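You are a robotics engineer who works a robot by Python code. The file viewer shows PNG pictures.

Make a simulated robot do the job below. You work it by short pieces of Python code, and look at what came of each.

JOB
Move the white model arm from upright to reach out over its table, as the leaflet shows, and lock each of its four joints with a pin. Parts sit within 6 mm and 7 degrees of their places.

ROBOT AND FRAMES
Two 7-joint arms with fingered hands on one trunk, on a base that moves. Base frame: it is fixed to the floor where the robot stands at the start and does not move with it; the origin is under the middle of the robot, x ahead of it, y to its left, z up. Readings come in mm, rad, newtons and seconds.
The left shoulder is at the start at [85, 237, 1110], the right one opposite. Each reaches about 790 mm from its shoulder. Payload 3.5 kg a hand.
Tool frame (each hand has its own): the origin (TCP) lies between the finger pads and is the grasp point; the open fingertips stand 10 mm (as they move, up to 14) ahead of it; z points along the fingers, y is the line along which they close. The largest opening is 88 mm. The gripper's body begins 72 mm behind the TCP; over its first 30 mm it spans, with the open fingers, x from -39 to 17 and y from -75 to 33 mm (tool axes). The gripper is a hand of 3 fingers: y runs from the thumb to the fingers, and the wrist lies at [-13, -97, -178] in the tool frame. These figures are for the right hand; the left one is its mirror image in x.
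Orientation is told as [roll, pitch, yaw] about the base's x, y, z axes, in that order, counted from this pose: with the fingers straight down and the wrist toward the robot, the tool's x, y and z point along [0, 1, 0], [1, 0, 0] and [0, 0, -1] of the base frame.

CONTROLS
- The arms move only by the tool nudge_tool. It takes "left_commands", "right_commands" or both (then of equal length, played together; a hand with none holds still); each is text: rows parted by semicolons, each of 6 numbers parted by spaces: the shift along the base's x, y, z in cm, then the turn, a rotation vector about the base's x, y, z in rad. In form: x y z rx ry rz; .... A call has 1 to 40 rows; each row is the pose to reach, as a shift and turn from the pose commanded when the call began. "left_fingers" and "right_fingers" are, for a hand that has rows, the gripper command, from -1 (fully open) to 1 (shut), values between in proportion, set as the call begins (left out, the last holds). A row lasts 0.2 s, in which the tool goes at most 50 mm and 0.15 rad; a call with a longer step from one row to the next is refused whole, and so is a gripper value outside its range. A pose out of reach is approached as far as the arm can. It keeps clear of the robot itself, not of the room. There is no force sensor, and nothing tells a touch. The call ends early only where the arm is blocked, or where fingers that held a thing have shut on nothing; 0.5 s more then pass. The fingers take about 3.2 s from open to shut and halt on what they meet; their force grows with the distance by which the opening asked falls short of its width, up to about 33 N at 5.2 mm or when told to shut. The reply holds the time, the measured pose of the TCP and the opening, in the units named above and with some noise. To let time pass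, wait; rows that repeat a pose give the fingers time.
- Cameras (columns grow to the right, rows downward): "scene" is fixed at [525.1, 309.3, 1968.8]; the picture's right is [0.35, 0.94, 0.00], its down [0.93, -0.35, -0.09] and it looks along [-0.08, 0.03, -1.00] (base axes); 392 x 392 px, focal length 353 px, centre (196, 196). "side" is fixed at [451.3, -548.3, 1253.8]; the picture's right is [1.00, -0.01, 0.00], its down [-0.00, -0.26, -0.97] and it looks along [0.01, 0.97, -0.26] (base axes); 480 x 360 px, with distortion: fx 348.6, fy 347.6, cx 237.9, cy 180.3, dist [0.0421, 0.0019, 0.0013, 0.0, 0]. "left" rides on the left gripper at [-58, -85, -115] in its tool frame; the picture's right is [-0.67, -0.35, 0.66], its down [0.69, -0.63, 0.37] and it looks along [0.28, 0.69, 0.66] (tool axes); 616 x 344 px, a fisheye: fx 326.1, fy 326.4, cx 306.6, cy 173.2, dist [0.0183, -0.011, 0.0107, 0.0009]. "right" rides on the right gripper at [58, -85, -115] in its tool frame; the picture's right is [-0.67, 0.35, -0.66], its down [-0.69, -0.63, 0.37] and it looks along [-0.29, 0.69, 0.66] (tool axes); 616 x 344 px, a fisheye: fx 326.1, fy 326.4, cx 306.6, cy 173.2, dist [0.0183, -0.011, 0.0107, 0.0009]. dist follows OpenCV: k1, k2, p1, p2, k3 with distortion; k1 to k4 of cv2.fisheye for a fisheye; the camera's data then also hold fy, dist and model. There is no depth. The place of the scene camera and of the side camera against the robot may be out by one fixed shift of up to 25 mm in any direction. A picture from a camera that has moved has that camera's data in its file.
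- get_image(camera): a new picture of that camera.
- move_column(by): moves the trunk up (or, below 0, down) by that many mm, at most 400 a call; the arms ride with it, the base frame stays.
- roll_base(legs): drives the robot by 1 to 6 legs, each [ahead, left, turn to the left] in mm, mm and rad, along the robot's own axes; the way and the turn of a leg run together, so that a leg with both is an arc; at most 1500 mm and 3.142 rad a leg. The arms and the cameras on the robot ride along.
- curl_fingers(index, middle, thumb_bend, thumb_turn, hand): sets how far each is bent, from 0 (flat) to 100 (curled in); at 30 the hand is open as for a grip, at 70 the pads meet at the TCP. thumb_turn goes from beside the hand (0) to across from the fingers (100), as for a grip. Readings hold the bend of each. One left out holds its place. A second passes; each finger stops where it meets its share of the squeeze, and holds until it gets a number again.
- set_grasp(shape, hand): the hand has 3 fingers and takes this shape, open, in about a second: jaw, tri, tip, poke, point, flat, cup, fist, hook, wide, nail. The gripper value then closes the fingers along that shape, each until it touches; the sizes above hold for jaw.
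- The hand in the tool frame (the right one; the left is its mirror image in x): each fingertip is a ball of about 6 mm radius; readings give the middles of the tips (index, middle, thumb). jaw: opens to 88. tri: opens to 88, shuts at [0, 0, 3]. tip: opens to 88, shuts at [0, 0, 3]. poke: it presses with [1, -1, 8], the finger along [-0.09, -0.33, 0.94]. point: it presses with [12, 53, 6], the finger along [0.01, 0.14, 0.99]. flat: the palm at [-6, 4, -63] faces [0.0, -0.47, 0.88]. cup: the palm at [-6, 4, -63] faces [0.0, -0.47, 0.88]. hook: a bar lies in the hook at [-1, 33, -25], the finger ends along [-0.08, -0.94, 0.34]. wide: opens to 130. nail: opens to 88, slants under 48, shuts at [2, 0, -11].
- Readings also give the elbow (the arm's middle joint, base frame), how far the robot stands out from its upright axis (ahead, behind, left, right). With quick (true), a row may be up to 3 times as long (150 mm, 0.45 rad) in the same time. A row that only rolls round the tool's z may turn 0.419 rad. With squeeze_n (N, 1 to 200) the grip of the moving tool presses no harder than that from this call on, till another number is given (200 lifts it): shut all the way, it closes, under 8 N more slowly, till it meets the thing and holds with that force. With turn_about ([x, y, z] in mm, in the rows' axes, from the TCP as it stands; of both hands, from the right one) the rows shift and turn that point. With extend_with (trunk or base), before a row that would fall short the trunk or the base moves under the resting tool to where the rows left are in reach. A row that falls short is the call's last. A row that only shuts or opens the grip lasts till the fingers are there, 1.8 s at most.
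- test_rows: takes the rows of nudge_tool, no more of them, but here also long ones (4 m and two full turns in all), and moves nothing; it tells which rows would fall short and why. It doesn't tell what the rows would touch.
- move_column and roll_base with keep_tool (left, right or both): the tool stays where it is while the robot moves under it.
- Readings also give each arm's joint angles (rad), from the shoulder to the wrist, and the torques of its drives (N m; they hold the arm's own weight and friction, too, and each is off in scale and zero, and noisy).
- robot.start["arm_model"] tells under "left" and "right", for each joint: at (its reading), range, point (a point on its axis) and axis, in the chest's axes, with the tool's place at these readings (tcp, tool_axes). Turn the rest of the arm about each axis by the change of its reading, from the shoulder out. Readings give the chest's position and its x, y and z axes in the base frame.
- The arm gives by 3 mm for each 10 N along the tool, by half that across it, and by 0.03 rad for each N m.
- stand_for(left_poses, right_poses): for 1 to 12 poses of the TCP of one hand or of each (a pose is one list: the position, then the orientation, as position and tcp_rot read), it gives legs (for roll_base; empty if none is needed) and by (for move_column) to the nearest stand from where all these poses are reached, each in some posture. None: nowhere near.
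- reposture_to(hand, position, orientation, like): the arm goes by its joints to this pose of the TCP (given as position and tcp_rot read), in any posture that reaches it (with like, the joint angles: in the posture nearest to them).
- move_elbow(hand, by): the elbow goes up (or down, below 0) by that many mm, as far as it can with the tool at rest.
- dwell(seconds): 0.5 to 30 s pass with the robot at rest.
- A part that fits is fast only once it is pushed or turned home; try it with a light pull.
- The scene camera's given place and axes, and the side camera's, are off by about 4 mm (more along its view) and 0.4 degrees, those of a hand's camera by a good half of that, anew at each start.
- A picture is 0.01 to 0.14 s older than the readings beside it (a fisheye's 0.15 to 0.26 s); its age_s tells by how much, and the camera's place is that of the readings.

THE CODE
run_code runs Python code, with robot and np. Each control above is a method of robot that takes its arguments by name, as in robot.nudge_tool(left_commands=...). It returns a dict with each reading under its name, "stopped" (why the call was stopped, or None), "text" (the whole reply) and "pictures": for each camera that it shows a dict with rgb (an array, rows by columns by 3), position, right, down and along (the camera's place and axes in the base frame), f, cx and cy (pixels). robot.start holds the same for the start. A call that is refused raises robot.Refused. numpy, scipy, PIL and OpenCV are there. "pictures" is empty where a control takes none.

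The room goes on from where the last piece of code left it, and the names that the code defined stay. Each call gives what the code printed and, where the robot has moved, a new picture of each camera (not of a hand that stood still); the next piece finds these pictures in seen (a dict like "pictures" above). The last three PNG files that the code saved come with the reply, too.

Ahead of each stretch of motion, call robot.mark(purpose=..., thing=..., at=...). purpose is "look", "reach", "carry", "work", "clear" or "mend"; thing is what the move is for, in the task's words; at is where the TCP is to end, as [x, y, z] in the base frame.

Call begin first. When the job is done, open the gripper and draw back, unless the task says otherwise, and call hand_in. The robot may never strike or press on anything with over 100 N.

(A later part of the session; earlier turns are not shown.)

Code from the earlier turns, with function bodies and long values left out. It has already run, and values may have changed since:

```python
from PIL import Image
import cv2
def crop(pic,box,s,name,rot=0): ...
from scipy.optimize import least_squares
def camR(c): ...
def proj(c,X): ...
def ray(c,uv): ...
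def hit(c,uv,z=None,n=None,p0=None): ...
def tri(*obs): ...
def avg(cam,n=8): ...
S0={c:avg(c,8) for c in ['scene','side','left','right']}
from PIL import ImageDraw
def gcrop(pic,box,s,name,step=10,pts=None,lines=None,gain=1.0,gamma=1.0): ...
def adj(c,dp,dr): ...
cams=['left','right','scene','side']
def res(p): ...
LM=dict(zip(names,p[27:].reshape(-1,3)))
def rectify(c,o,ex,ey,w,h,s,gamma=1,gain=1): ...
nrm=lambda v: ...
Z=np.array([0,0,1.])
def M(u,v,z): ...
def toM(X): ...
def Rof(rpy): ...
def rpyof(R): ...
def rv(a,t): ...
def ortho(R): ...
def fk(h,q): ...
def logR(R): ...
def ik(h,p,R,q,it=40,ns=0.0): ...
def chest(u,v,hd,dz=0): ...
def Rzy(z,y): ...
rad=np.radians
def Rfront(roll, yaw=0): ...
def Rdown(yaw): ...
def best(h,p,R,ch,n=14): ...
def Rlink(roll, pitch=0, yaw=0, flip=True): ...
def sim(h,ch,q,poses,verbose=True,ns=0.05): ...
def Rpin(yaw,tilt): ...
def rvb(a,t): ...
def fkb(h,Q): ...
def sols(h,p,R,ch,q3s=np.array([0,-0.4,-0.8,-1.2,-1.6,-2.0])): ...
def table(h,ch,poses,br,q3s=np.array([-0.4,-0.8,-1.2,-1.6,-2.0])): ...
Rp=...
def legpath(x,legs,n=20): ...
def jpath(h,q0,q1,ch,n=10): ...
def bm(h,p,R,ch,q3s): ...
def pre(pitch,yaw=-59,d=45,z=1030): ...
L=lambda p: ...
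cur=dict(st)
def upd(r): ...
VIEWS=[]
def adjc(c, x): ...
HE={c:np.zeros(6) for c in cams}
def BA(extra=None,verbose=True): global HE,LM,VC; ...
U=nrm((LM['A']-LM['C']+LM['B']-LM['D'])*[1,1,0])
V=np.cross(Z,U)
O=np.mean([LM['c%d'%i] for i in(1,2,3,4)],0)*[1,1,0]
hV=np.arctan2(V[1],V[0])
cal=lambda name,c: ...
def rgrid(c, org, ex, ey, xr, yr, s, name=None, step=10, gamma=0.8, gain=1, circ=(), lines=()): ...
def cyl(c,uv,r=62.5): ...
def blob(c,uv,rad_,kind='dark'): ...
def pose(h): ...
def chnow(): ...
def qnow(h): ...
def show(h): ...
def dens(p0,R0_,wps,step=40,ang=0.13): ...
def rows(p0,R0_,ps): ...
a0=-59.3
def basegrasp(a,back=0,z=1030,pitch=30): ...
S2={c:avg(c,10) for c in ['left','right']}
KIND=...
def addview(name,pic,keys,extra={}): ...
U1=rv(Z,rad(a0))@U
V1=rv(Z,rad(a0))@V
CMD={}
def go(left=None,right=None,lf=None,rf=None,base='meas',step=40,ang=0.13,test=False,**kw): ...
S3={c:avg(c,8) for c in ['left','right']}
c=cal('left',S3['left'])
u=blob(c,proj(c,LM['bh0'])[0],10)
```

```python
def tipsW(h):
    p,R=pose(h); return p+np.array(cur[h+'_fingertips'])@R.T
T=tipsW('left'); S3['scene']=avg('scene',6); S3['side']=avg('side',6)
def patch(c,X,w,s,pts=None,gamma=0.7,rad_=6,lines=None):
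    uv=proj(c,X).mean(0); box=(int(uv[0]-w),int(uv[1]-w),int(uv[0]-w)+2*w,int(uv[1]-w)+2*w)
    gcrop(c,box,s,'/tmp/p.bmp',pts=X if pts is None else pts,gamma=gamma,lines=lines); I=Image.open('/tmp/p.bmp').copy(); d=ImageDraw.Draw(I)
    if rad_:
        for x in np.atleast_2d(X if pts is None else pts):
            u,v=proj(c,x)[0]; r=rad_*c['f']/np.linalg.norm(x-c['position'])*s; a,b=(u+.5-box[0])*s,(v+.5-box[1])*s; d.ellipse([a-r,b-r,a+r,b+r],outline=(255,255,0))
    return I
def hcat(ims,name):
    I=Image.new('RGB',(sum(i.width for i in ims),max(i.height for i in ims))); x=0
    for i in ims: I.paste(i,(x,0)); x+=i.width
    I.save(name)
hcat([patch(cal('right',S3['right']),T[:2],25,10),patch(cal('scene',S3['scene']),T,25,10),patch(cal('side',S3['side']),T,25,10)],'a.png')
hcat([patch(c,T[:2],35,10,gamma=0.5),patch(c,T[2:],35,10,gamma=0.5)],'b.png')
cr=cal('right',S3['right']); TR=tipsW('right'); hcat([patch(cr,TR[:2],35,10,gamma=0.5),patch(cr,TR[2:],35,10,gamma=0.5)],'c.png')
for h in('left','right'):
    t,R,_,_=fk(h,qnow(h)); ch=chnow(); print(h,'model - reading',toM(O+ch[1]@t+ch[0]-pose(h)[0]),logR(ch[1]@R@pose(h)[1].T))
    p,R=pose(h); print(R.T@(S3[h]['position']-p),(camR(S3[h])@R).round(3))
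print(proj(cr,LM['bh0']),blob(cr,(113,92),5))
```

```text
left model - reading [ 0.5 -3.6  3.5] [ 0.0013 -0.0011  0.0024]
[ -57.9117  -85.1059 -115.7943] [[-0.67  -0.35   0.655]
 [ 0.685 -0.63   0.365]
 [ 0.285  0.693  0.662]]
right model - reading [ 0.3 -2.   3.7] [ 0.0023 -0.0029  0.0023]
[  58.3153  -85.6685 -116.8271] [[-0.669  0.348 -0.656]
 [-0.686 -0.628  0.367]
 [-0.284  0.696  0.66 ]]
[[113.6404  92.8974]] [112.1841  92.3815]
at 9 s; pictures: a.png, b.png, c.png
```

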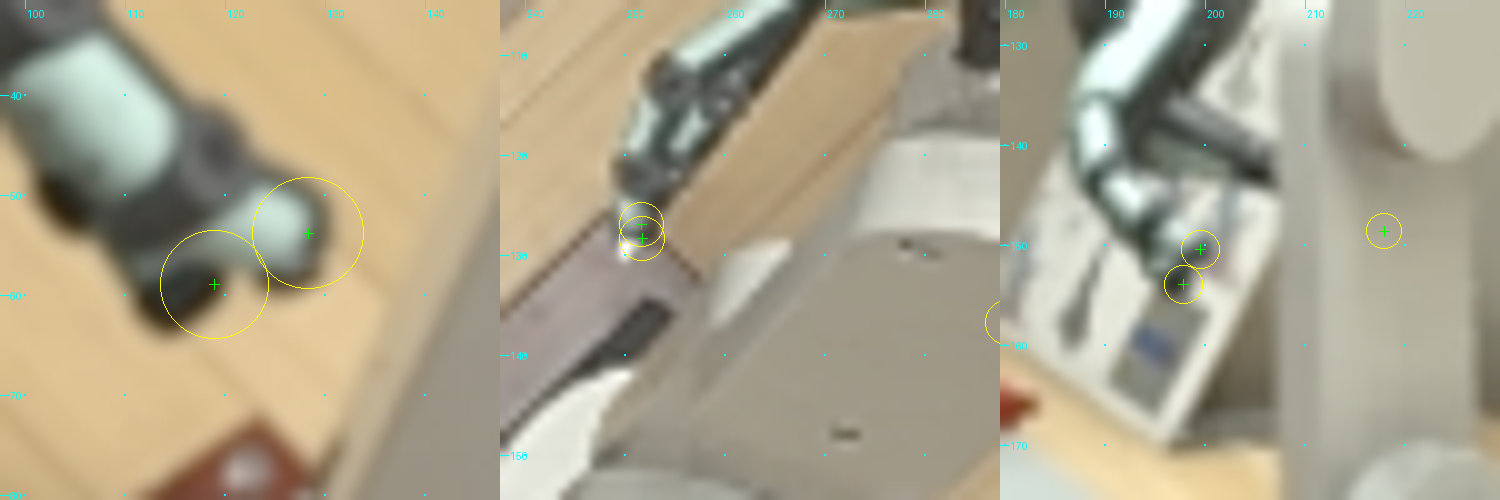

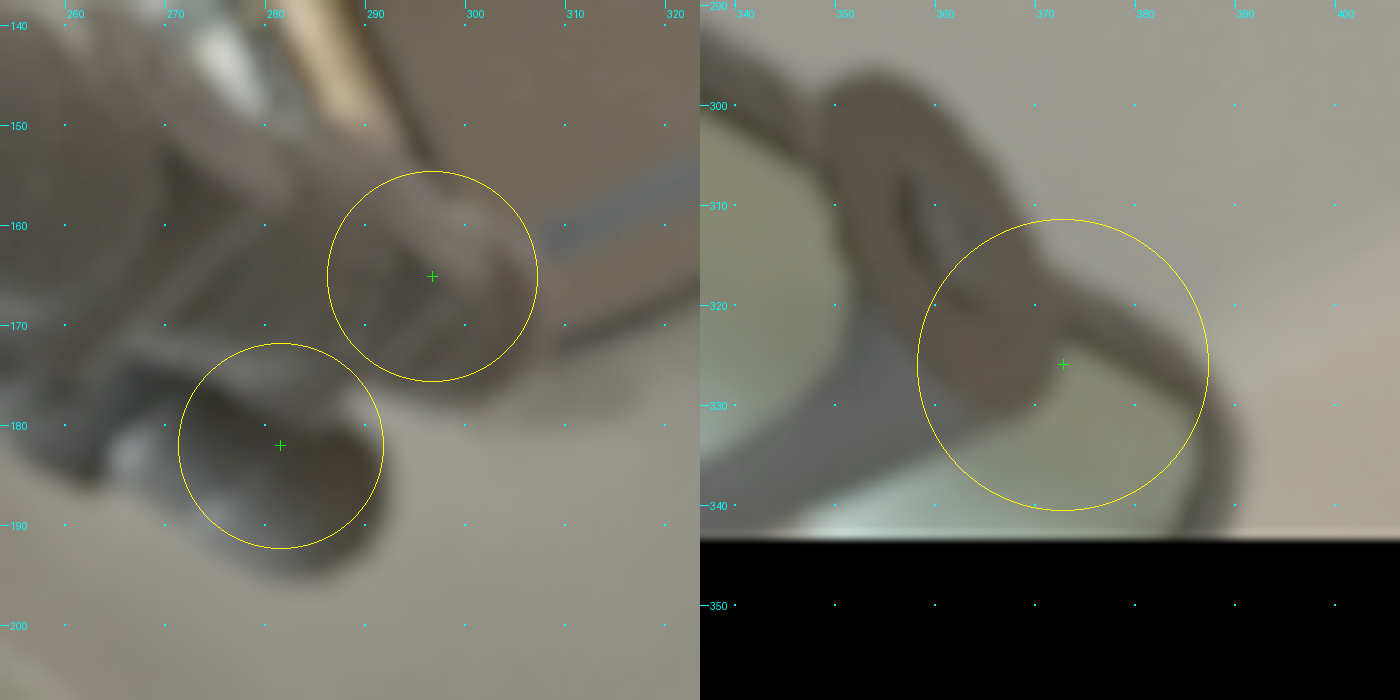

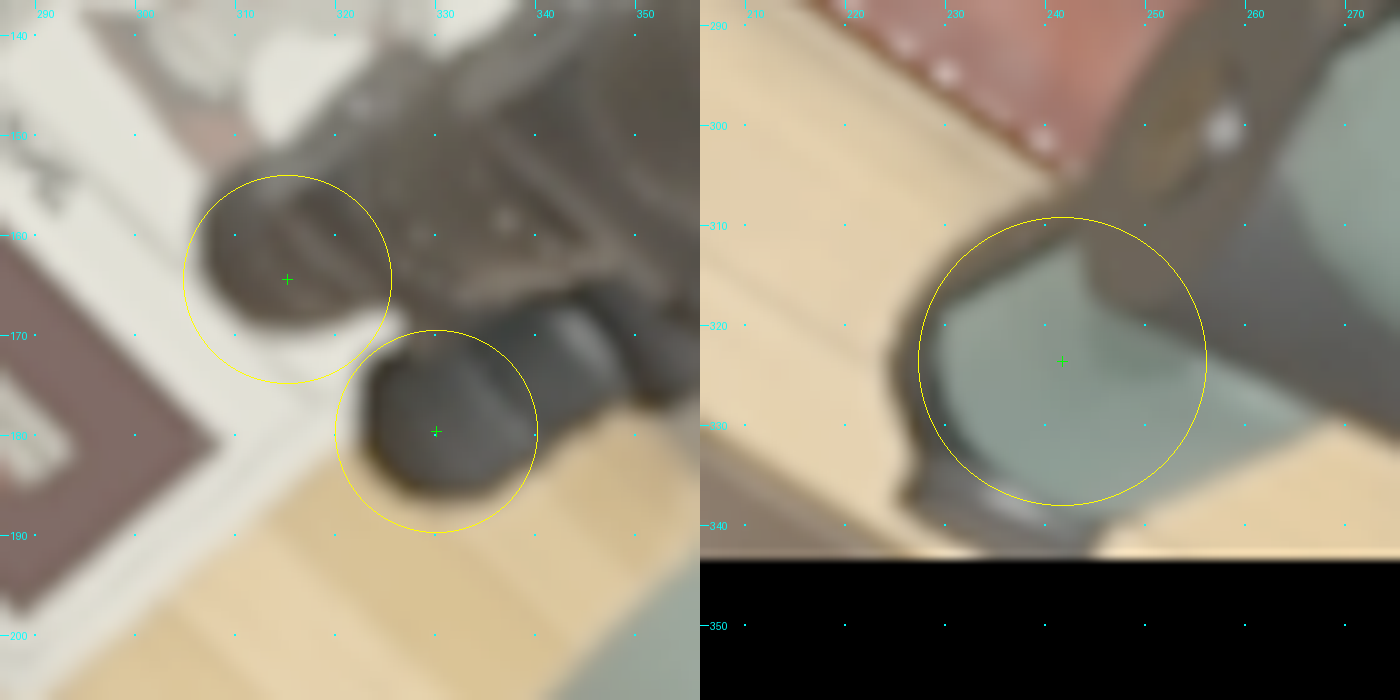

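```python
from scipy import ndimage as ndi
def sample(c,X,ch_=None):
    uv=proj(c,X.reshape(-1,3)); a=c['rgb'].astype(float); g=a.mean(2) if ch_ is None else a[...,0]-(a[...,1]+a[...,2])/2
    return ndi.map_coordinates(g,[uv[:,1],uv[:,0]],order=3,mode='nearest').reshape(X.shape[:-1])
def circfit(c,X,ex,ey,r0,dr=3,sign=1,arc=(0,360),it=3,fixr=False,ch_=None):
    X=np.array(X,float); th=rad(np.linspace(arc[0],arc[1],60,endpoint=False)); D=np.cos(th)[:,None]*ex+np.sin(th)[:,None]*ey
    for k in range(it):
        rs=np.arange(max(r0-dr,0.3),r0+dr,0.1); g=sample(c,X+D[:,None,:]*rs[None,:,None],ch_); gr=ndi.gaussian_filter1d(g,3,axis=1,order=1); gr=np.abs(gr) if sign==0 else sign*gr
        rr=rs[gr.argmax(1)]; px,py=rr*np.cos(th),rr*np.sin(th)
        s=least_squares(lambda a:np.hypot(px-a[0],py-a[1])-(r0 if fixr else a[2]),[0,0,r0],loss='cauchy',f_scale=0.25); X=X+s.x[0]*ex+s.x[1]*ey; r0=r0 if fixr else s.x[2]
    return X,r0,np.median(np.abs(s.fun))
loc=lambda X,ex=None:np.array([(X-O)@(U1 if ex is None else ex),X[2]]).round(2)
VIEWS.append(('left',S3['left'],{'bh0':tuple(u)},False))
for j,cc,dx in[(4,VC[4],0),(6,VC[6],0),(8,c,-6)]:
    for n,z,r0 in[('scap',951,12.5),('ecap',1120,10.7)]:
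        if j==4 and n=='ecap': continue
        X,r_,e=circfit(cc,O-20*V1+dx*U1+z*Z,U1,Z,r0); print(j,n,loc(X),r_,e); VIEWS[j][2][n]=tuple(proj(cc,X)[0])
    uv=blob(cc,proj(cc,O-19*V1+(25+dx)*U1+930*Z)[0],7 if j<8 else 10,'red'); VIEWS[j][2]['smark']=tuple(uv); print(loc(hit(cc,uv,n=V1,p0=O-19*V1)))
TIPPIX={'right':np.array([(314.8,161.7),(330.7,178.5),(257.8,300.3)]),'left':np.array([(299,169.3),(284,187.5),(359,311)])}
def nomcam(h):
    s=1 if h=='right' else -1; cc=dict(S0[h]); cc['position']=np.array([58.*s,-85,-115.3])
    cc['right'],cc['down'],cc['along']=ortho(np.array([[-0.670,0.349*s,-0.655*s],[-0.685*s,-0.630,0.366],[-0.285*s,0.694,0.661]])); return cc
def BA(verbose=True):
    global LM,HE,VC,TIPV
    cnt={}
    for v in VIEWS:
        for n in v[2]: cnt[n]=cnt.get(n,0)+1
    names=sorted(n for n in cnt if cnt[n]>1); nv=len(VIEWS); ix={n:i for i,n in enumerate(names)}
    X0=np.array([LM[n] if n in LM else tri(*[(adjc(v[1],HE[v[0]]),v[2][n]) for v in VIEWS if n in v[2]])[0] for n in names])
    ob=[([ix[n] for n in v[2] if n in ix],np.array([v[2][n] for n in v[2] if n in ix]),np.array([0.6 if n[0]=='c' or n in('dm','wh','sh') else 0.3 for n in v[2] if n in ix])) for v in VIEWS]
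    T0=np.array([[4.6,49.4,2.3],[-9.1,49.8,3],[6,-50,-10]])
    def unpack(p):
        he=p[:24].reshape(4,6); sh=p[24:27]; tp=p[27:36].reshape(3,3); pv=p[36:36+6*nv].reshape(-1,6); X=p[36+6*nv:].reshape(-1,3); cs=[]
        for j,v in enumerate(VIEWS):
            fx=v[0] in('scene','side'); cc=adjc(v[1],he[cams.index(v[0])]+pv[j]*(not fx))
            if fx: cc['position']=cc['position']+sh
            cs.append(cc)
        return he,sh,tp,pv,X,cs
    NC={h:nomcam(h) for h in('left','right')}
    def res(p):
        he,sh,tp,pv,X,cs=unpack(p); r=[((proj(cc,X[i])-uv)/s[:,None]).ravel() for cc,(i,uv,s) in zip(cs,ob)]
        r+=[(he/np.array([[1.7]*3+[.003]*3]*2+[[3,3,5]+[.005]*3]*2)).ravel(),sh/14,(pv/np.array([1]*3+[.0025]*3)).ravel(),(tp/np.array([[1.2],[1.2],[5]])).ravel()]
        for i,h in enumerate(('left','right')): r.append(((proj(adjc(NC[h],he[i]),(T0+tp)*[2*i-1,1,1])-TIPPIX[h])/np.array([[1],[1],[2.5]])).ravel())
        D=dict(zip(names,X))
        r.append([(D[a][2]-D[b][2])/0.2 for a,b in [('A','B'),('A','C'),('A','D'),('ring','bar'),('p1','p2'),('p1','p3'),('p1','p4'),('c1','c2'),('c1','c3'),('c1','c4')]])
        ctr=np.mean([D['c%d'%i] for i in(1,2,3,4)],0); r.append([(D[k]-ctr)@U1/0.3 for k in('scap','ecap')]+[(D['scap']-D['ecap'])@V1/0.3])
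        return np.concatenate(r)
    sol=least_squares(res,np.r_[np.zeros(36+6*nv),X0.ravel()],x_scale='jac',loss='soft_l1',f_scale=2)
    he,sh,tp,pv,X,VC=unpack(sol.x); LM=dict(zip(names,X)); HE={c:he[i].copy() for i,c in enumerate(cams)}; TIPV=tp
    for c in('scene','side'): HE[c][:3]+=camR(S0[c])@sh
    if verbose:
        print('cost',sol.cost); print(he,sh,tp)
        for v,cc,(i,uv,s),x in zip(VIEWS,VC,ob,pv): print(v[0],'rms %.2f'%np.sqrt(((proj(cc,X[i])-uv)**2).mean()),toM(O+camR(cc).T@x[:3]),toM(O+camR(cc).T@x[3:]*1000))
BA(); Oold=O.copy()
def reframe():
    global U,V,O,hV,U1,V1
    U=nrm((LM['A']-LM['C']+LM['B']-LM['D'])*[1,1,0]); V=np.cross(Z,U); O=np.mean([LM['c%d'%i] for i in(1,2,3,4)],0)*[1,1,0]; hV=np.arctan2(V[1],V[0]); print(O,np.degrees(hV))
    U1=rv(Z,rad(a0))@U; V1=rv(Z,rad(a0))@V
reframe()
for k in LM: print(k,toM(LM[k]),(loc(LM[k]),round((LM[k]-O)@V1,1)) if k in('scap','ecap','smark','sh','eh','wh','f1','f2','bh0') else '')
show('left')
```

```text
4 scap [  0.33 951.76] 12.40023481795453 0.11464761383675004
[ 24.78 929.67]
6 scap [ -1.14 950.81] 12.302581046324793 0.21320189718788107
6 ecap [  -1.25 1119.86] 10.487218033484648 0.09877960976791833
[ 24.67 928.17]
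8 scap [ -6.62 950.91] 12.766195439281532 0.11992118824611442
8 ecap [  -6.69 1119.92] 10.741745240157593 0.10139572075683301
[ 22.08 927.3 ]
cost 35.065325102342314
[[-0.988  -2.6065  2.9302  0.0001  0.0001  0.0016]
 [ 0.4077  1.3191  0.4604 -0.001  -0.0009 -0.0003]
 [-0.0639 -0.152  -0.505  -0.0072  0.0022  0.0032]
 [ 0.4915  0.2114  1.2002 -0.0039 -0.0009 -0.    ]] [ 7.7801  7.7741 -2.6119] [[ 0.2689 -0.2308  0.369 ]
 [-0.2448 -0.5493  0.3987]
 [-0.5783  7.0029 -2.1746]]
left rms 0.14 [ 0.3 -0.4 -0.3] [-1.2 -1.  -0.5]
right rms 0.11 [-0.   0.1  0.1] [-0.9  0.3 -0.4]
scene rms 0.20 [ 0.  0. -0.] [0. 0. 0.]
side rms 0.18 [0. 0. 0.] [0. 0. 0.]
left rms 0.28 [-1.1  0.4 -0.3] [-0.1  1.6  0.3]
right rms 0.14 [ 0.1  1.  -0.7] [-0.   0.8  0. ]
left rms 0.19 [ 0.1 -0.6  0.5] [-0.2  0.5 -0.9]
right rms 0.15 [-0.4 -0.4  0.9] [ 0.9 -0.3  1.6]
left rms 0.33 [ 1.2 -0.1 -0.1] [-0.8 -0.8  1.4]
[410.2044 562.1173   0.    ] 23.214879815644107
A [354.2 -87.7 812.7] 
B [353.9  86.6 812.8] 
C [-80.  -87.5 812.7] 
D [-80.1  86.3 812.8] 
H1 [439.1 -40.8 805.2] 
bar [268.2 -73.4 812.4] 
bh0 [-46.2   7.5 876.9] (array([-30.07, 876.92]), np.float64(-35.9))
c1 [ 66.3 -66.4 833.1] 
c2 [ 66.2  66.6 833.1] 
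c3 [-66.2 -66.8 833.1] 
c4 [-66.3  66.7 833.1] 
dm [ -0.1 -62.7 855.5] 
ecap [ -17.8  -10.6 1120. ] (array([   0.04, 1119.98]), np.float64(-20.7))
eh [  15.9   11.3 1142.7] (array([  -1.55, 1142.75]), np.float64(19.5))
f1 [  -3.   -18.5 1390. ] (array([  14.36, 1389.95]), np.float64(-12.0))
f2 [ -19.7    8.8 1388.5] (array([ -17.65, 1388.47]), np.float64(-12.5))
p1 [475.  -40.7 863.3] 
p2 [510.9 -40.7 863.3] 
p3 [546.5 -40.6 863.2] 
p4 [582.3 -40.6 863.2] 
ring [268.2  -9.3 812.4] 
scap [-17.7 -10.6 950.8] (array([  0.06, 950.82]), np.float64(-20.6))
sh [ 28.7  -8.3 969.9] (array([ 21.74, 969.9 ]), np.float64(20.4))
smark [ -5.5 -33.9 930.2] (array([ 26.33, 930.18]), np.float64(-22.0))
wh [  24.9   -3.2 1288.3] (array([  15.43, 1288.32]), np.float64(19.8))
left [ -40.7  -27.  1052.4] z [ 0.747  0.44  -0.499] y [ 0.509 -0.861  0.004] open 88.0 q [0.963, 0.782, -0.375, 1.206, 2.709, -1.913, -1.859] elb [-281. -295. 1084.]
   tips [[-4.5, 49.8, 2.4], [9.4, 49.6, 2.8], [-1.0, -49.6, 1.3]] bend [30.0, 30.0, 30.0, 97.0] tq [12.87, 7.44, 4.54, 3.07, 0.24, 0.47, 0.14]
at 9 s; pictures: none, as the robot has not moved
```

```python
r=go(left=[basegrasp(a0)],step=15)
S4={k:avg(k,4) for k in ['left','right']}; c=cal('left',S4['left'])
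X,r_,e=circfit(c,LM['scap'],U1,Z,12.5); print(loc(X),r_,e); u=blob(c,proj(c,LM['bh0'])[0],11); print(u,toM(hit(c,u,876.9)))
if abs((X-O)@U1)<2.5:
    r=go(left=[CMD['left']],lf=1,base='cmd')
    cr=cal('right',avg('right',4)); patch(cr,tipsW('left')[:2],40,10).save('a.png')
```

```text
t 11.1 stopped: None
left [ -11.1   -8.  1031.1] z [ 0.74   0.439 -0.509] y [ 0.511 -0.86   0.002] open 88.0 q [1.019, 0.679, -0.405, 1.08, 2.627, -1.899, -1.913] elb [-251. -279. 1082.]
   tips [[-4.5, 49.8, 2.4], [9.4, 49.6, 2.8], [-1.0, -49.6, 1.3]] bend [30.0, 30.0, 30.0, 97.0] tq [14.33, 7.2, 4.07, 2.92, 0.37, 0.32, 0.12]
   off target [ 0.5 -1.1  1.1] [-6.9  7.7  0.6] rows 3
["left joints allow a turn about the tool's z of: [1.92, -2.793]"]
[ -1.74 950.21] 12.95815239445688 0.11816862480086776
[598.5861 121.8091] [-47.9   9.2 876.9]
t 12.4 stopped: None
left [ -12.4   -6.3 1032.5] z [ 0.741  0.438 -0.509] y [ 0.509 -0.861  0.002] open 70.7 q [1.021, 0.679, -0.405, 1.079, 2.628, -1.902, -1.913] elb [-249. -279. 1083.]
   tips [[-5.1, 40.7, 3.2], [9.0, 42.2, 3.5], [-0.2, -41.2, 2.8]] bend [38.0, 37.0, 43.0, 98.0] tq [14.22, 6.39, 3.56, 3.43, 0.57, 0.25, 0.12]
   off target [-0.8  0.6  2.5] [-6.9  7.8 -1.4] rows 1
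["left joints allow a turn about the tool's z of: [1.92, -2.793]"]
at 12 s; pictures: scene, left, side, a.png
```

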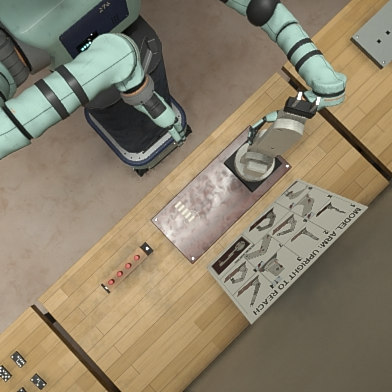

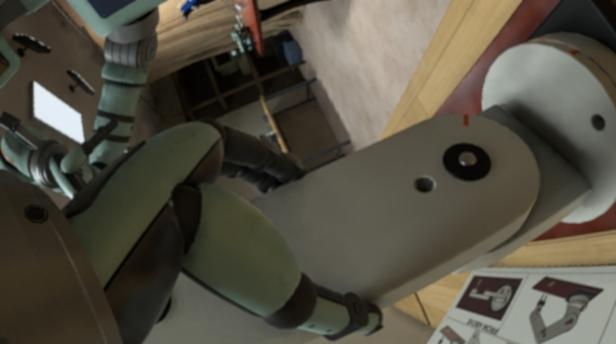

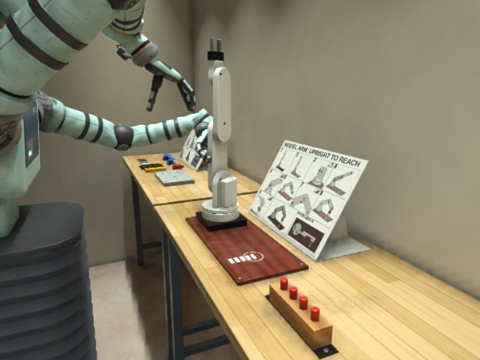

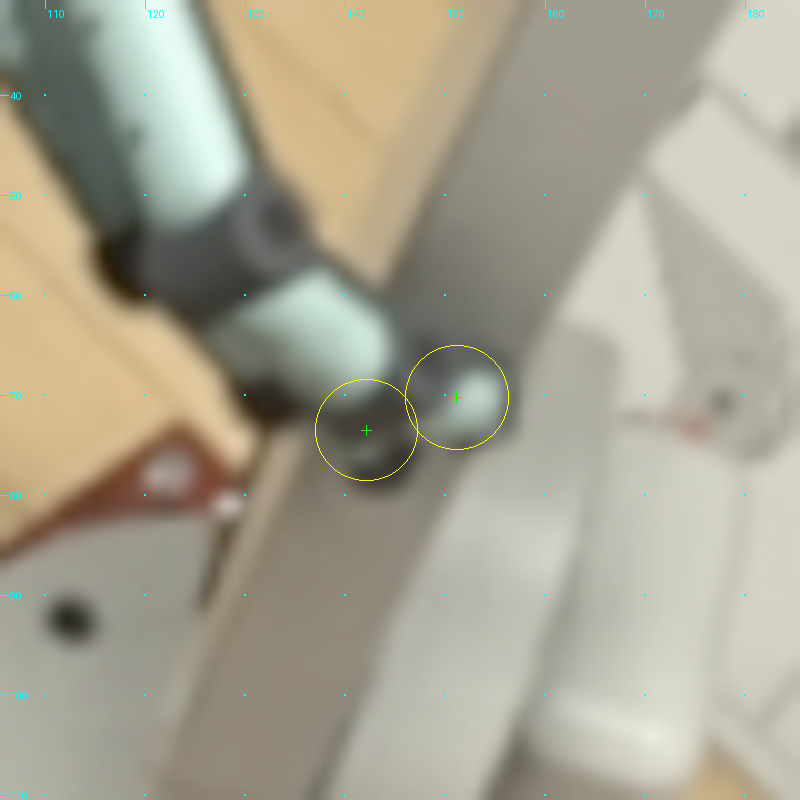

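```python
robot.mark(purpose='work',thing='base joint of the model arm',at=L(basegrasp(0)[0]))
aa=a0+57.5*np.array([.03,.09,.18,.28,.38,.48,.58,.68,.78,.87,.94,.98,1])
r=go(left=[basegrasp(a) for a in aa],base='cmd')
def unroll(c,name=None,a=(250,290),z=(846,882),s=14):
    th=rad(np.arange(a[0],a[1],np.degrees(1/62.6)/s)); zz=np.arange(z[1],z[0],-1/s); X=O+62.6*(np.cos(th)[None,:,None]*U+np.sin(th)[None,:,None]*V)+zz[:,None,None]*Z
    uv=proj(c,X.reshape(-1,3)).astype(np.float32).reshape(X.shape[:2]+(2,)); im=cv2.remap(c['rgb'],uv[...,0],uv[...,1],cv2.INTER_CUBIC)
    g=im[...,0]-im[...,1:].mean(2); out=[]
    for lo,hi in[(868,875),(852,860)]:
        w=g[(zz>lo)&(zz<hi)].mean(0); w=w-np.median(w); w=np.clip(w-0.4*w.max(),0,None); out.append(np.degrees((w*th).sum()/w.sum()))
    print('marks: disc %.2f drum %.2f diff %.2f'%(out[0],out[1],out[0]-out[1])); return Image.fromarray((255*(im/255)**0.7).astype(np.uint8))
def basecheck(hs=('left','right')):
    global S5
    S5={k:avg(k,6) for k in hs}; hcat([unroll(cal(k,S5[k])) for k in hs],'a.png')
    for k in hs:
        c=cal(k,S5[k]); X=M(-30,-36,876.9); u=blob(c,proj(c,X)[0],8*326/np.linalg.norm(c['position']-X)); m=toM(hit(c,u,876.9)); print(k,u,m,np.degrees(np.arctan2(m[1],m[0]))%360)
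basecheck()
```

```text
t 15.3 stopped: None
left [  -0.5  -14.7 1032. ] z [ 0.033  0.861 -0.508] y [ 0.999 -0.037  0.001] open 70.2 q [0.686, 0.737, -0.412, 1.95, 1.152, -1.038, -0.805] elb [-288. -347. 1024.]
   tips [[-4.3, 42.0, 3.0], [10.4, 41.6, 3.6], [0.4, -40.3, 2.6]] bend [38.0, 37.0, 45.0, 99.0] tq [10.95, 4.59, 5.01, 3.22, -0.13, 0.75, 0.08]
   off target [-0.1 -1.2  2. ] [-9.2 -0.7 -6. ] rows 13
["left joints allow a turn about the tool's z of: [4.887, -1.222]"]
marks: disc 264.46 drum 267.85 diff -3.39
marks: disc 266.59 drum 270.76 diff -4.17
left [597.0025 121.9599] [-33.8 -34.1 876.9] 225.25314612677334
right [100.0974 113.4761] [-32.1 -32.9 876.9] 225.7051432213497
at 15 s; pictures: scene, left, side, a.png
```

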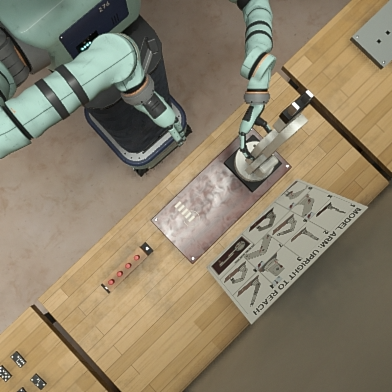

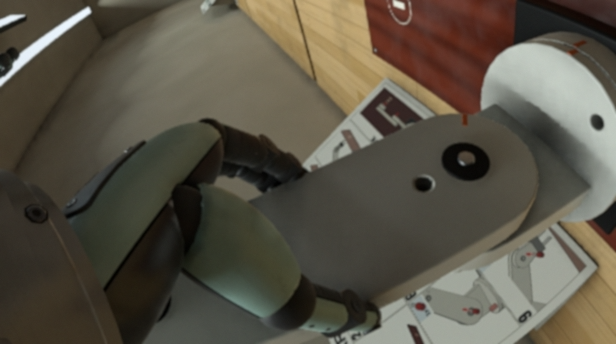

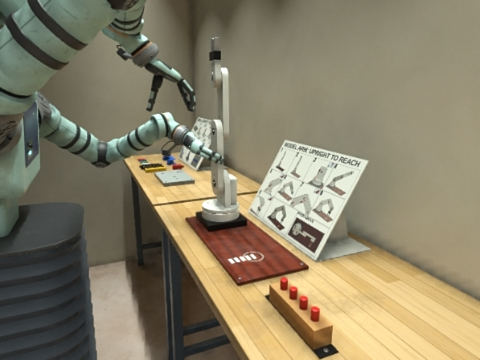

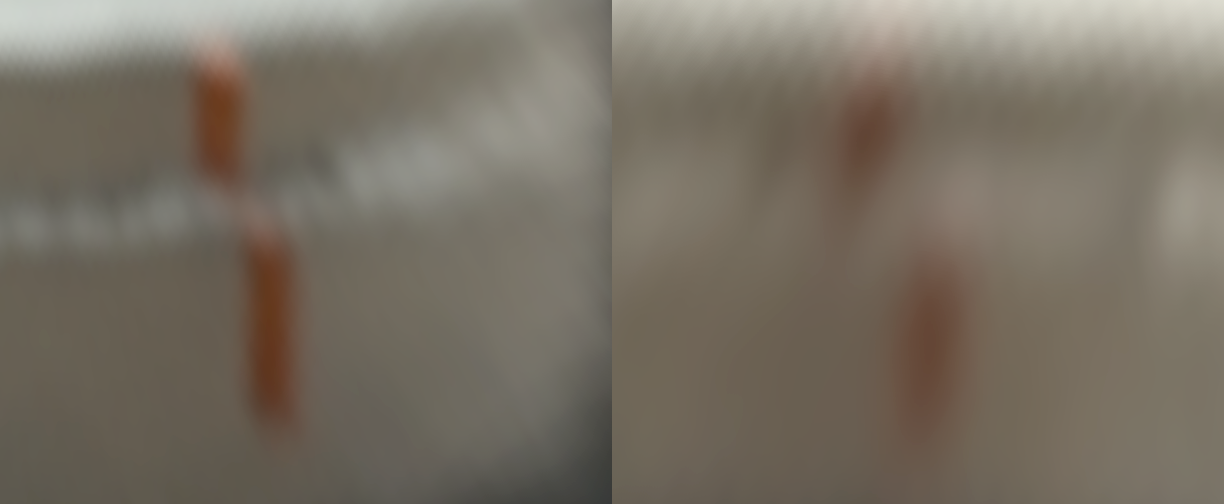

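```python
aB=aa[-1]+3.7
r=go(left=[basegrasp(aB-1.5),basegrasp(aB)],base='cmd'); basecheck()
```

```text
t 16.0 stopped: None
left [  -0.1  -14.1 1032.5] z [-0.023  0.863 -0.504] y [ 1.     0.026 -0.001] open 70.2 q [0.681, 0.703, -0.41, 1.974, 1.049, -1.089, -0.7] elb [-282. -348. 1015.]
   tips [[-4.3, 42.0, 3.0], [10.4, 41.6, 3.6], [0.4, -40.3, 2.6]] bend [37.0, 37.0, 45.0, 99.0] tq [10.73, 4.73, 5.17, 3.85, -0.38, 0.49, 0.1]
   off target [-0.5 -0.6  2.5] [-5.2  0.8 -7.5] rows 2
["left joints allow a turn about the tool's z of: [4.887, -1.047]"]
marks: disc 269.66 drum 270.02 diff -0.35
marks: disc 269.82 drum 270.92 diff -1.10
left [596.9253 122.2281] [-30.  -36.5 876.9] 230.58260575653108
right [100.1285 115.093 ] [-29.9 -34.7 876.9] 229.24946260120723
at 16 s; pictures: scene, left, side, a.png
```

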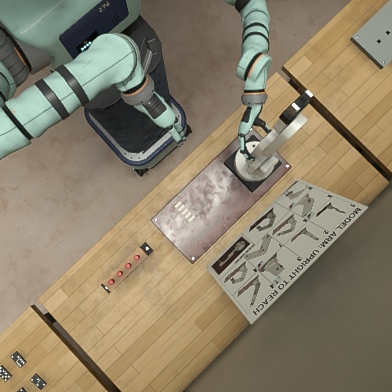

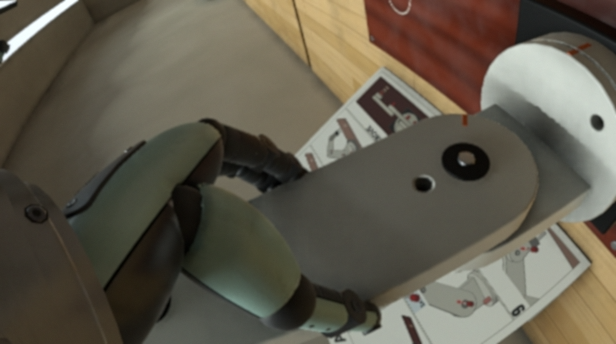

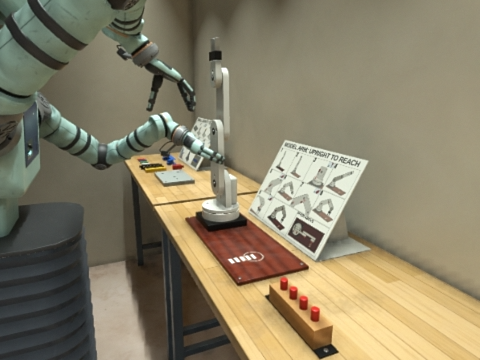

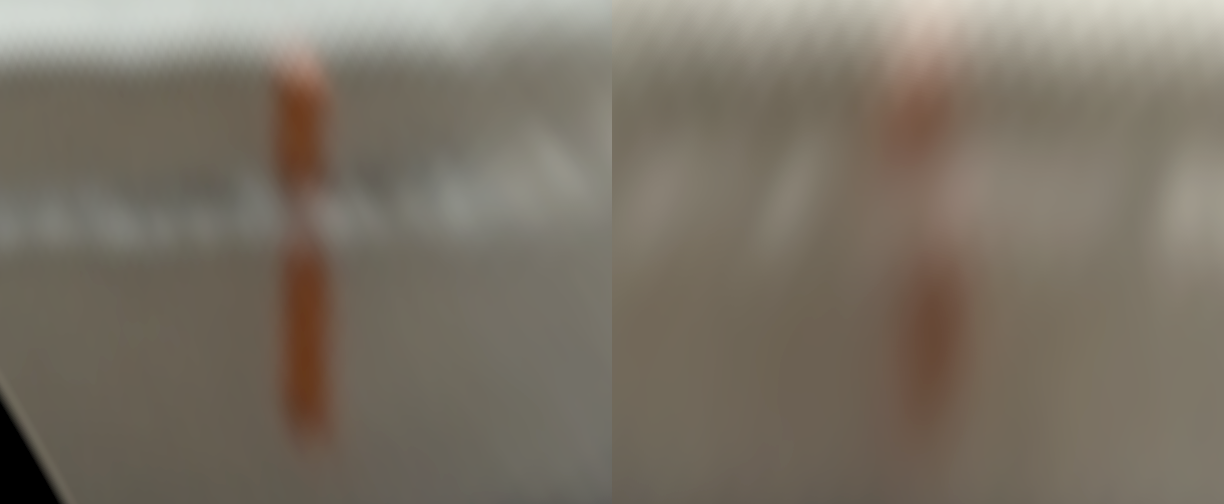

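```python
aB+=0.55
r=go(left=[basegrasp(aB)],base='cmd'); basecheck()
robot.mark(purpose='clear',thing='white model arm',at=L(M(-150,-110,1010)))
r=go(left=[CMD['left']],lf=-1,base='cmd'); basecheck()
def camat(h,p,R):
    c=nomcam(h); c=adjc(c,HE[h]); c['position']=p+R@c['position']; c['right'],c['down'],c['along']=camR(c)@R.T; return c
ch=chnow()
for nm,p,R in [('w1',M(-150,-110,1010),Rlink(0,30,-10)),('w2',M(-150,-110,980),Rlink(0,30,-15)),('w3',M(-140,-130,980),Rlink(0,30,0))]:
    c=camat('left',p,R); print(nm,toM(c['position']),proj(c,[M(-30,-36,877),M(-30,-36,930),M(0,-62,865)]).round().tolist(),'fingers',toM(p+R@[5,62,0]))
    table('left',ch,[(nm,p,R)],-1,np.array([0,-0.4,-0.8]))
qR=sols('right',M(475,-41,910),Rpin(15,15),ch,np.array([-1.2]))[(-1,-1.2)][1]; print(qR); jpath('right',qnow('right'),qR,ch)
table('right',ch,Rp[:5]+Rp[8:14],-1)
```

```text
t 16.3 stopped: None
left [   0.2  -14.1 1032.5] z [-0.034  0.862 -0.506] y [0.999 0.04  0.   ] open 70.2 q [0.679, 0.695, -0.41, 1.977, 1.031, -1.1, -0.679] elb [-280. -346. 1013.]
   tips [[-4.3, 42.0, 3.0], [10.4, 41.6, 3.6], [0.4, -40.3, 2.6]] bend [38.0, 37.0, 45.0, 99.0] tq [11.14, 4.3, 4.79, 3.83, -0.23, 0.56, 0.12]
   off target [-0.4 -0.6  2.5] [-7.2 -0.3 -3.1] rows 1
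["left joints allow a turn about the tool's z of: [4.887, -1.047]"]
marks: disc 269.96 drum 269.51 diff 0.44
marks: disc 271.10 drum 270.71 diff 0.39
left [596.5711 119.9558] [-29.3 -36.1 876.9] 230.9360293632833
right [100.1831 115.5462] [-29.4 -35.2 876.9] 230.13044704765997
t 17.8 stopped: None
left [   0.4  -14.3 1033. ] z [-0.039  0.862 -0.504] y [ 0.999  0.044 -0.002] open 80.0 q [0.681, 0.693, -0.41, 1.979, 1.025, -1.105, -0.672] elb [-278. -345. 1011.]
   tips [[-4.9, 50.1, 2.4], [10.5, 49.3, 3.3], [0.1, -49.4, 0.6]] bend [31.0, 30.0, 35.0, 97.0] tq [10.38, 4.96, 4.6, 3.2, -0.24, 0.42, 0.09]
   off target [-0.2 -0.8  3. ] [-5.3  1.8  0.9] rows 1
["left joints allow a turn about the tool's z of: [4.887, -1.047]"]
marks: disc 270.18 drum 268.85 diff 1.33
marks: disc 271.78 drum 270.77 diff 1.01
left [597.0444 120.7294] [-29.6 -36.2 876.9] 230.72783532160543
right [100.2764 115.9536] [-28.6 -35.6 876.9] 231.22262191192348
w1 [-252.1 -222.7 1017. ] [[425.0, 144.0], [378.0, 166.0], [415.0, 105.0]] fingers [ -88.5 -118.3 1014.3]
w1     |   1.1 2.1  1.9 -0.9 -1.5 |   1.5 2.1  2.2 -0.4 -1.9 | ! 1.7 2.1  2.8 -0.2 -2.6 
w2 [-261.5 -213.4  987. ] [[404.0, 168.0], [354.0, 192.0], [394.0, 129.0]] fingers [ -89.5 -123.6  984.3]
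w2     |   1.0 2.0  2.0 -1.0 -1.7 |   1.4 2.0  2.4 -0.5 -2.1 | ! 1.6 2.0  2.9 -0.4 -2.7 
w3 [-221.  -258.7  987. ] [[396.0, 153.0], [347.0, 177.0], [389.0, 111.0]] fingers [ -78.  -127.5  984.3]
w3     |   0.9 2.2  1.4 -0.8 -1.2 |   1.4 2.2  0.9 -0.3 -0.8 |   1.6 2.3 -0.1 -0.2  0.3 
[ 1.0571  1.2687 -1.2     1.6926  1.1199 -0.9492  0.8379]
[ 167. -194. 1204.] z [  -0.    0. -100.] y [  4. 100.   0.] wr [ 177. -291. 1382.] el [ 460. -336. 1406.]
[ 134. -212. 1180.] z [-36. -26. -90.] y [ 14.  93. -33.] wr [ 196. -259. 1367.] el [ 476. -324. 1380.]
[ 100. -220. 1183.] z [-70. -39. -59.] y [ 16.  72. -67.] wr [ 218. -228. 1348.] el [ 492. -316. 1352.]
[  78. -204. 1206.] z [-94. -29. -19.] y [  7.  38. -92.] wr [ 243. -201. 1324.] el [ 508. -312. 1325.]
[  79. -159. 1231.] z [-98.   4.  17.] y [-17.  -1. -98.] wr [ 270. -177. 1296.] el [ 524. -312. 1298.]
[ 109.  -92. 1239.] z [-82.  47.  33.] y [-50. -30. -81.] wr [ 299. -157. 1265.] el [ 539. -315. 1272.]
[ 168.  -22. 1217.] z [-49.  84.  23.] y [-82. -35. -46.] wr [ 331. -143. 1232.] el [ 554. -323. 1247.]
[ 247.   29. 1161.] z [-12.  99.  -8.] y [-99. -12.  -7.] wr [ 363. -134. 1196.] el [ 568. -334. 1224.]
[ 334.   45. 1080.] z [ 17.  86. -48.] y [-94.  29.  18.] wr [ 397. -131. 1159.] el [ 581. -347. 1203.]
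[413.  20. 991.] z [ 30.  51. -81.] y [-67.  72.  20.] wr [ 432. -134. 1122.] el [ 593. -364. 1185.]
[475. -41. 910.] z [ 25.   7. -97.] y [-26.  97.   0.] wr [ 468. -143. 1085.] el [ 604. -382. 1169.]
p1     |   0.7 1.6  0.8 -1.5  0.8 |   1.0 1.6  0.9 -1.4  1.1 |   1.1 1.6  0.9 -1.2  1.2 |   1.1 1.6  0.9 -1.0  1.4 |   1.1 1.6  0.9 -0.9  1.6 
p1y    |   0.9 1.6  1.1 -1.1  0.1 |   1.1 1.6  1.1 -0.9  0.3 |   1.2 1.6  1.1 -0.7  0.4 |   1.2 1.6  1.0 -0.5  0.6 |   1.2 1.6  0.8 -0.4  1.0 
p4     |   1.0 1.3  1.3 -1.0  0.4 |   1.2 1.3  1.4 -0.8  0.5 |   1.3 1.3  1.5 -0.6  0.5 |   1.3 1.3  1.6 -0.4  0.5 |   1.3 1.3  1.7 -0.3  0.5 
p4y    |   1.0 1.0  1.8 -1.2 -0.4 |   1.1 1.0  2.1 -1.0 -0.5 |   1.2 1.0  2.4 -0.8 -0.7 |   1.2 1.0  2.7 -0.7 -0.9 | ! 1.2 1.0  3.1 -0.6 -1.1 
b      | !-0.3 1.0  0.6 -1.3 -0.1 |  -0.1 1.0  0.9 -1.2  0.1 |   0.1 1.0  1.1 -1.0  0.3 |   0.1 1.0  1.3 -0.7  0.4 |   0.0 1.0  1.6 -0.4  0.5 
s0     | !-0.3 1.5  0.4 -0.4 -1.9 |   0.1 1.5 -0.4 -0.5 -0.5 |   0.3 1.5 -0.5 -0.8  0.3 |   0.4 1.5 -0.4 -1.0  0.7 |   0.3 1.5 -0.1 -1.3  1.2 
e0     |   0.1 2.1  0.5 -0.8 -1.4 |   0.6 2.2  0.0 -0.8 -0.4 |   0.8 2.2 -0.2 -1.0  0.2 |   0.9 2.2 -0.2 -1.2  0.7 |   0.8 2.2 -0.2 -1.4  1.1 
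w0     |   0.6 2.1  0.8 -0.3 -1.6 |   1.0 2.1 -0.7 -0.4  0.2 |   1.1 2.1 -0.9 -0.6  0.7 |   1.2 2.1 -0.9 -0.9  1.0 |   1.1 2.1 -0.8 -1.2  1.2 
s45    | !-0.3 1.2 -3.0 -0.5  2.2 |  -0.0 1.2 -1.9 -0.7  1.6 |   0.1 1.2 -1.3 -1.1  1.6 |   0.2 1.2 -0.8 -1.4  1.8 |   0.1 1.2 -0.2 -1.8  2.1 
e45    |  -0.1 2.0  1.2 -0.1 -2.1 |   0.4 2.0 -1.2 -0.6  1.0 |   0.7 2.0 -0.9 -1.1  1.3 |   0.7 2.0 -0.6 -1.6  1.6 |   0.7 2.0 -0.3 -2.0  2.0 
w45    |   0.4 1.9 -2.7 -0.4  2.4 |   0.8 1.9 -1.7 -0.8  1.8 |   0.9 1.9 -1.3 -1.1  1.9 |   1.0 1.9 -1.0 -1.5  2.0 |   0.9 1.9 -0.7 -1.8  2.2
at 21 s; pictures: scene, left, side, a.png
```

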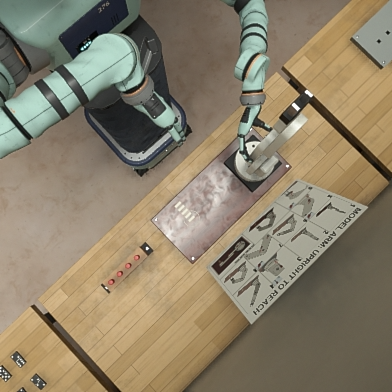

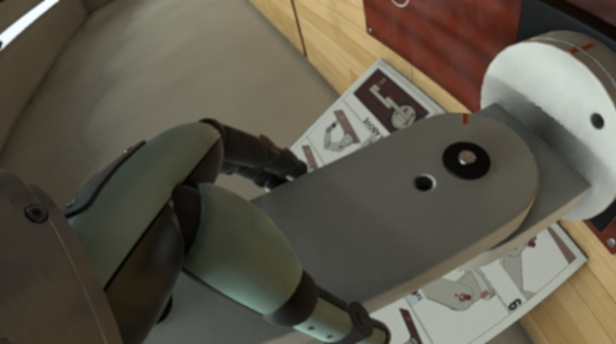

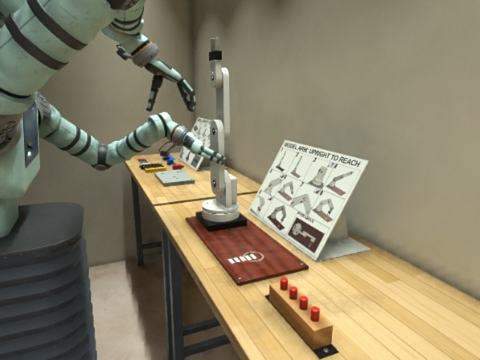

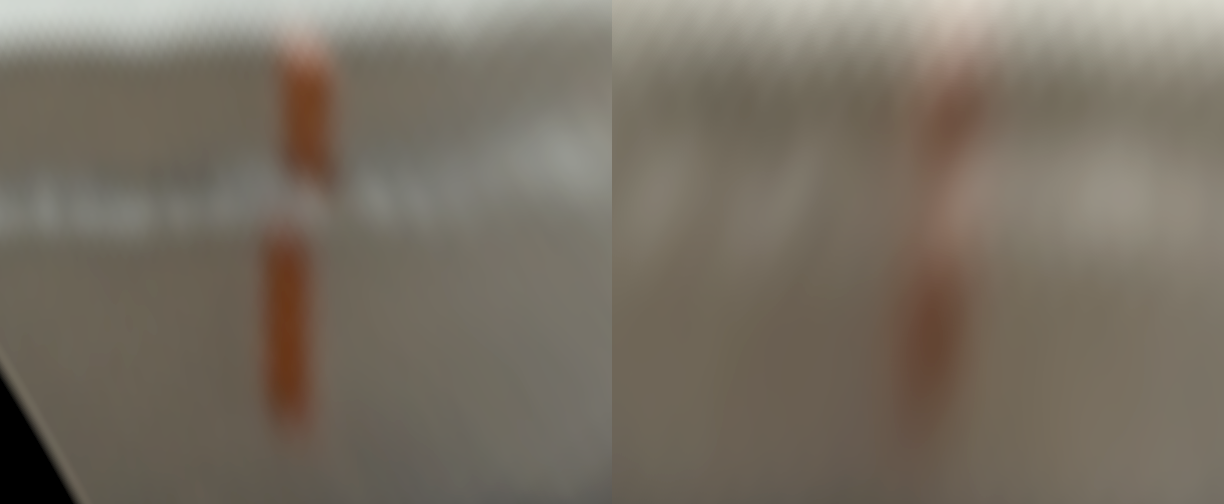

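```python
WL1=(M(-140,-105,995),Rlink(0,30,-10))
wp=[(*basegrasp(aB,12),15),(*basegrasp(0,42),30),(M(-25,-75,1050),Rlink(0,30,-2)),(M(-70,-95,1030),Rlink(0,30,-5)),WL1]
go(left=wp,base='cmd',test=True)
r=go(left=wp,base='cmd')
robot.mark(purpose='reach',thing='first pin',at=L(LM['p1']-[0,0,6]))
pR,RR=M(476,-41,915),Rpin(10,13); ch=chnow()
qR=sols('right',pR,RR,ch,np.array([-1.3]))[(-1,-1.3)][1]; print(qR); jpath('right',qnow('right'),qR,ch)
try:
    r=upd(robot.reposture_to(hand='right',position=L(pR),orientation=[float(x) for x in rpyof(RR)],like=[float(x) for x in qR])); CMD['right']=(pR,RR); print(r['text']); show('right')
except robot.Refused as e: print('refused',e)
```

```text
8 rows: every row is in reach
left fingertips at the last pose, as now bent (base frame): [[268.0, 600.0, 992.0], [276.0, 602.0, 1004.0], [246.0, 698.0, 997.0]]
t 25.0 stopped: None
left [-142.4 -105.3  997.8] z [ 0.15   0.849 -0.506] y [ 0.985 -0.174  0.   ] open 80.0 q [0.145, 1.068, -0.047, 2.077, 1.815, -0.85, -1.513] elb [-387. -488. 1043.]
   tips [[-4.9, 50.1, 2.4], [10.5, 49.3, 3.3], [0.1, -49.4, 0.6]] bend [31.0, 30.0, 35.0, 97.0] tq [5.69, 9.41, 5.25, 2.7, -0.06, 0.52, 0.13]
   off target [-2.4 -0.3  2.8] [-7.1  1.2  0.2] rows 8
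["left joints allow a turn about the tool's z of: [4.712, -1.745]"]
[ 1.1423  1.2841 -1.3     1.6942  1.1372 -0.9549  0.9668]
[ 167. -194. 1204.] z [  -0.   -0. -100.] y [  4. 100.  -0.] wr [ 177. -291. 1382.] el [ 460. -336. 1405.]
[ 135. -211. 1180.] z [-36. -26. -90.] y [ 15.  93. -33.] wr [ 197. -258. 1367.] el [ 476. -325. 1381.]
[ 102. -218. 1182.] z [-71. -37. -60.] y [ 19.  71. -68.] wr [ 219. -228. 1348.] el [ 492. -318. 1356.]
[  80. -201. 1203.] z [-95. -26. -20.] y [ 10.  36. -93.] wr [ 243. -201. 1324.] el [ 507. -314. 1330.]
[  81. -156. 1227.] z [-99.   8.  15.] y [-15.  -4. -99.] wr [ 270. -177. 1297.] el [ 523. -314. 1305.]
[ 111.  -89. 1234.] z [-81.  51.  29.] y [-50. -33. -80.] wr [ 300. -158. 1267.] el [ 538. -317. 1281.]
[ 170.  -21. 1211.] z [-48.  86.  17.] y [-82. -37. -44.] wr [ 330. -143. 1234.] el [ 552. -324. 1258.]
[ 248.   28. 1156.] z [-11.  98. -15.] y [-99. -11.  -4.] wr [ 363. -134. 1199.] el [ 566. -334. 1236.]
[ 334.   43. 1078.] z [ 18.  83. -53.] y [-92.  33.  21.] wr [ 396. -130. 1163.] el [ 579. -346. 1216.]
[413.  18. 993.] z [ 29.  47. -84.] y [-62.  76.  21.] wr [ 431. -133. 1127.] el [ 591. -360. 1198.]
[476. -41. 915.] z [ 22.   4. -97.] y [-17.  98.   0.] wr [ 466. -141. 1091.] el [ 602. -377. 1183.]
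t 29.3 stopped: None
t: 29.3
left_position: [257.9, 650.3, 998.1]
left_tcp_rot: [1.041, 0.001, -1.336]
left_opening: 80.0
left_shape: jaw
left_bend: [31.0, 30.0, 35.0, 97.0]
left_fingertips: [[-4.9, 50.1, 2.4], [10.5, 49.3, 3.3], [0.1, -49.4, 0.6]]
left_joint angles: [0.143, 1.068, -0.047, 2.079, 1.813, -0.85, -1.511]
left_joint torques: [5.82, 8.95, 4.97, 2.4, 0.02, 0.46, 0.09]
left_elbow: [-191.0, 725.1, 1046.9]
right_position: [559.5, 109.5, 914.5]
right_tcp_rot: [-0.226, -0.002, 0.583]
right_opening: 87.8
right_shape: jaw
right_bend: [30.0, 30.0, 30.0, 97.0]
right_fingertips: [[4.7, 48.9, 2.3], [-8.9, 50.1, 3.1], [0.1, -50.4, 0.6]]
right_joint angles: [1.169, 1.293, -1.337, 1.705, 1.131, -0.939, 0.983]
right_joint torques: [9.89, 7.42, 5.27, 0.77, -0.05, 0.13, 0.03]
right_elbow: [299.2, -142.7, 1189.0]
trunk travel left (down, up): [-268.0, 186.0]
robot x, y, heading: [-91.9, 224.0, 0.37]
stands out: [629.0, 262.0, 579.0, 554.0]
chest position: [-90.2, 227.2, 1192.4]
chest axes: [[0.9281, 0.3599, -0.0951], [-0.3616, 0.9323, -0.0002], [0.0886, 0.0345, 0.9955]]
right [474.8 -41.2 914.5] z [ 0.22   0.042 -0.975] y [-0.177  0.984  0.002] open 87.8 q [1.169, 1.293, -1.337, 1.705, 1.131, -0.939, 0.983] elb [ 604. -380. 1189.]
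   tips [[4.7, 48.9, 2.3], [-8.9, 50.1, 3.1], [0.1, -50.4, 0.6]] bend [30.0, 30.0, 30.0, 97.0] tq [9.89, 7.42, 5.27, 0.77, -0.05, 0.13, 0.03]
at 29 s; pictures: scene, right, left, side
```

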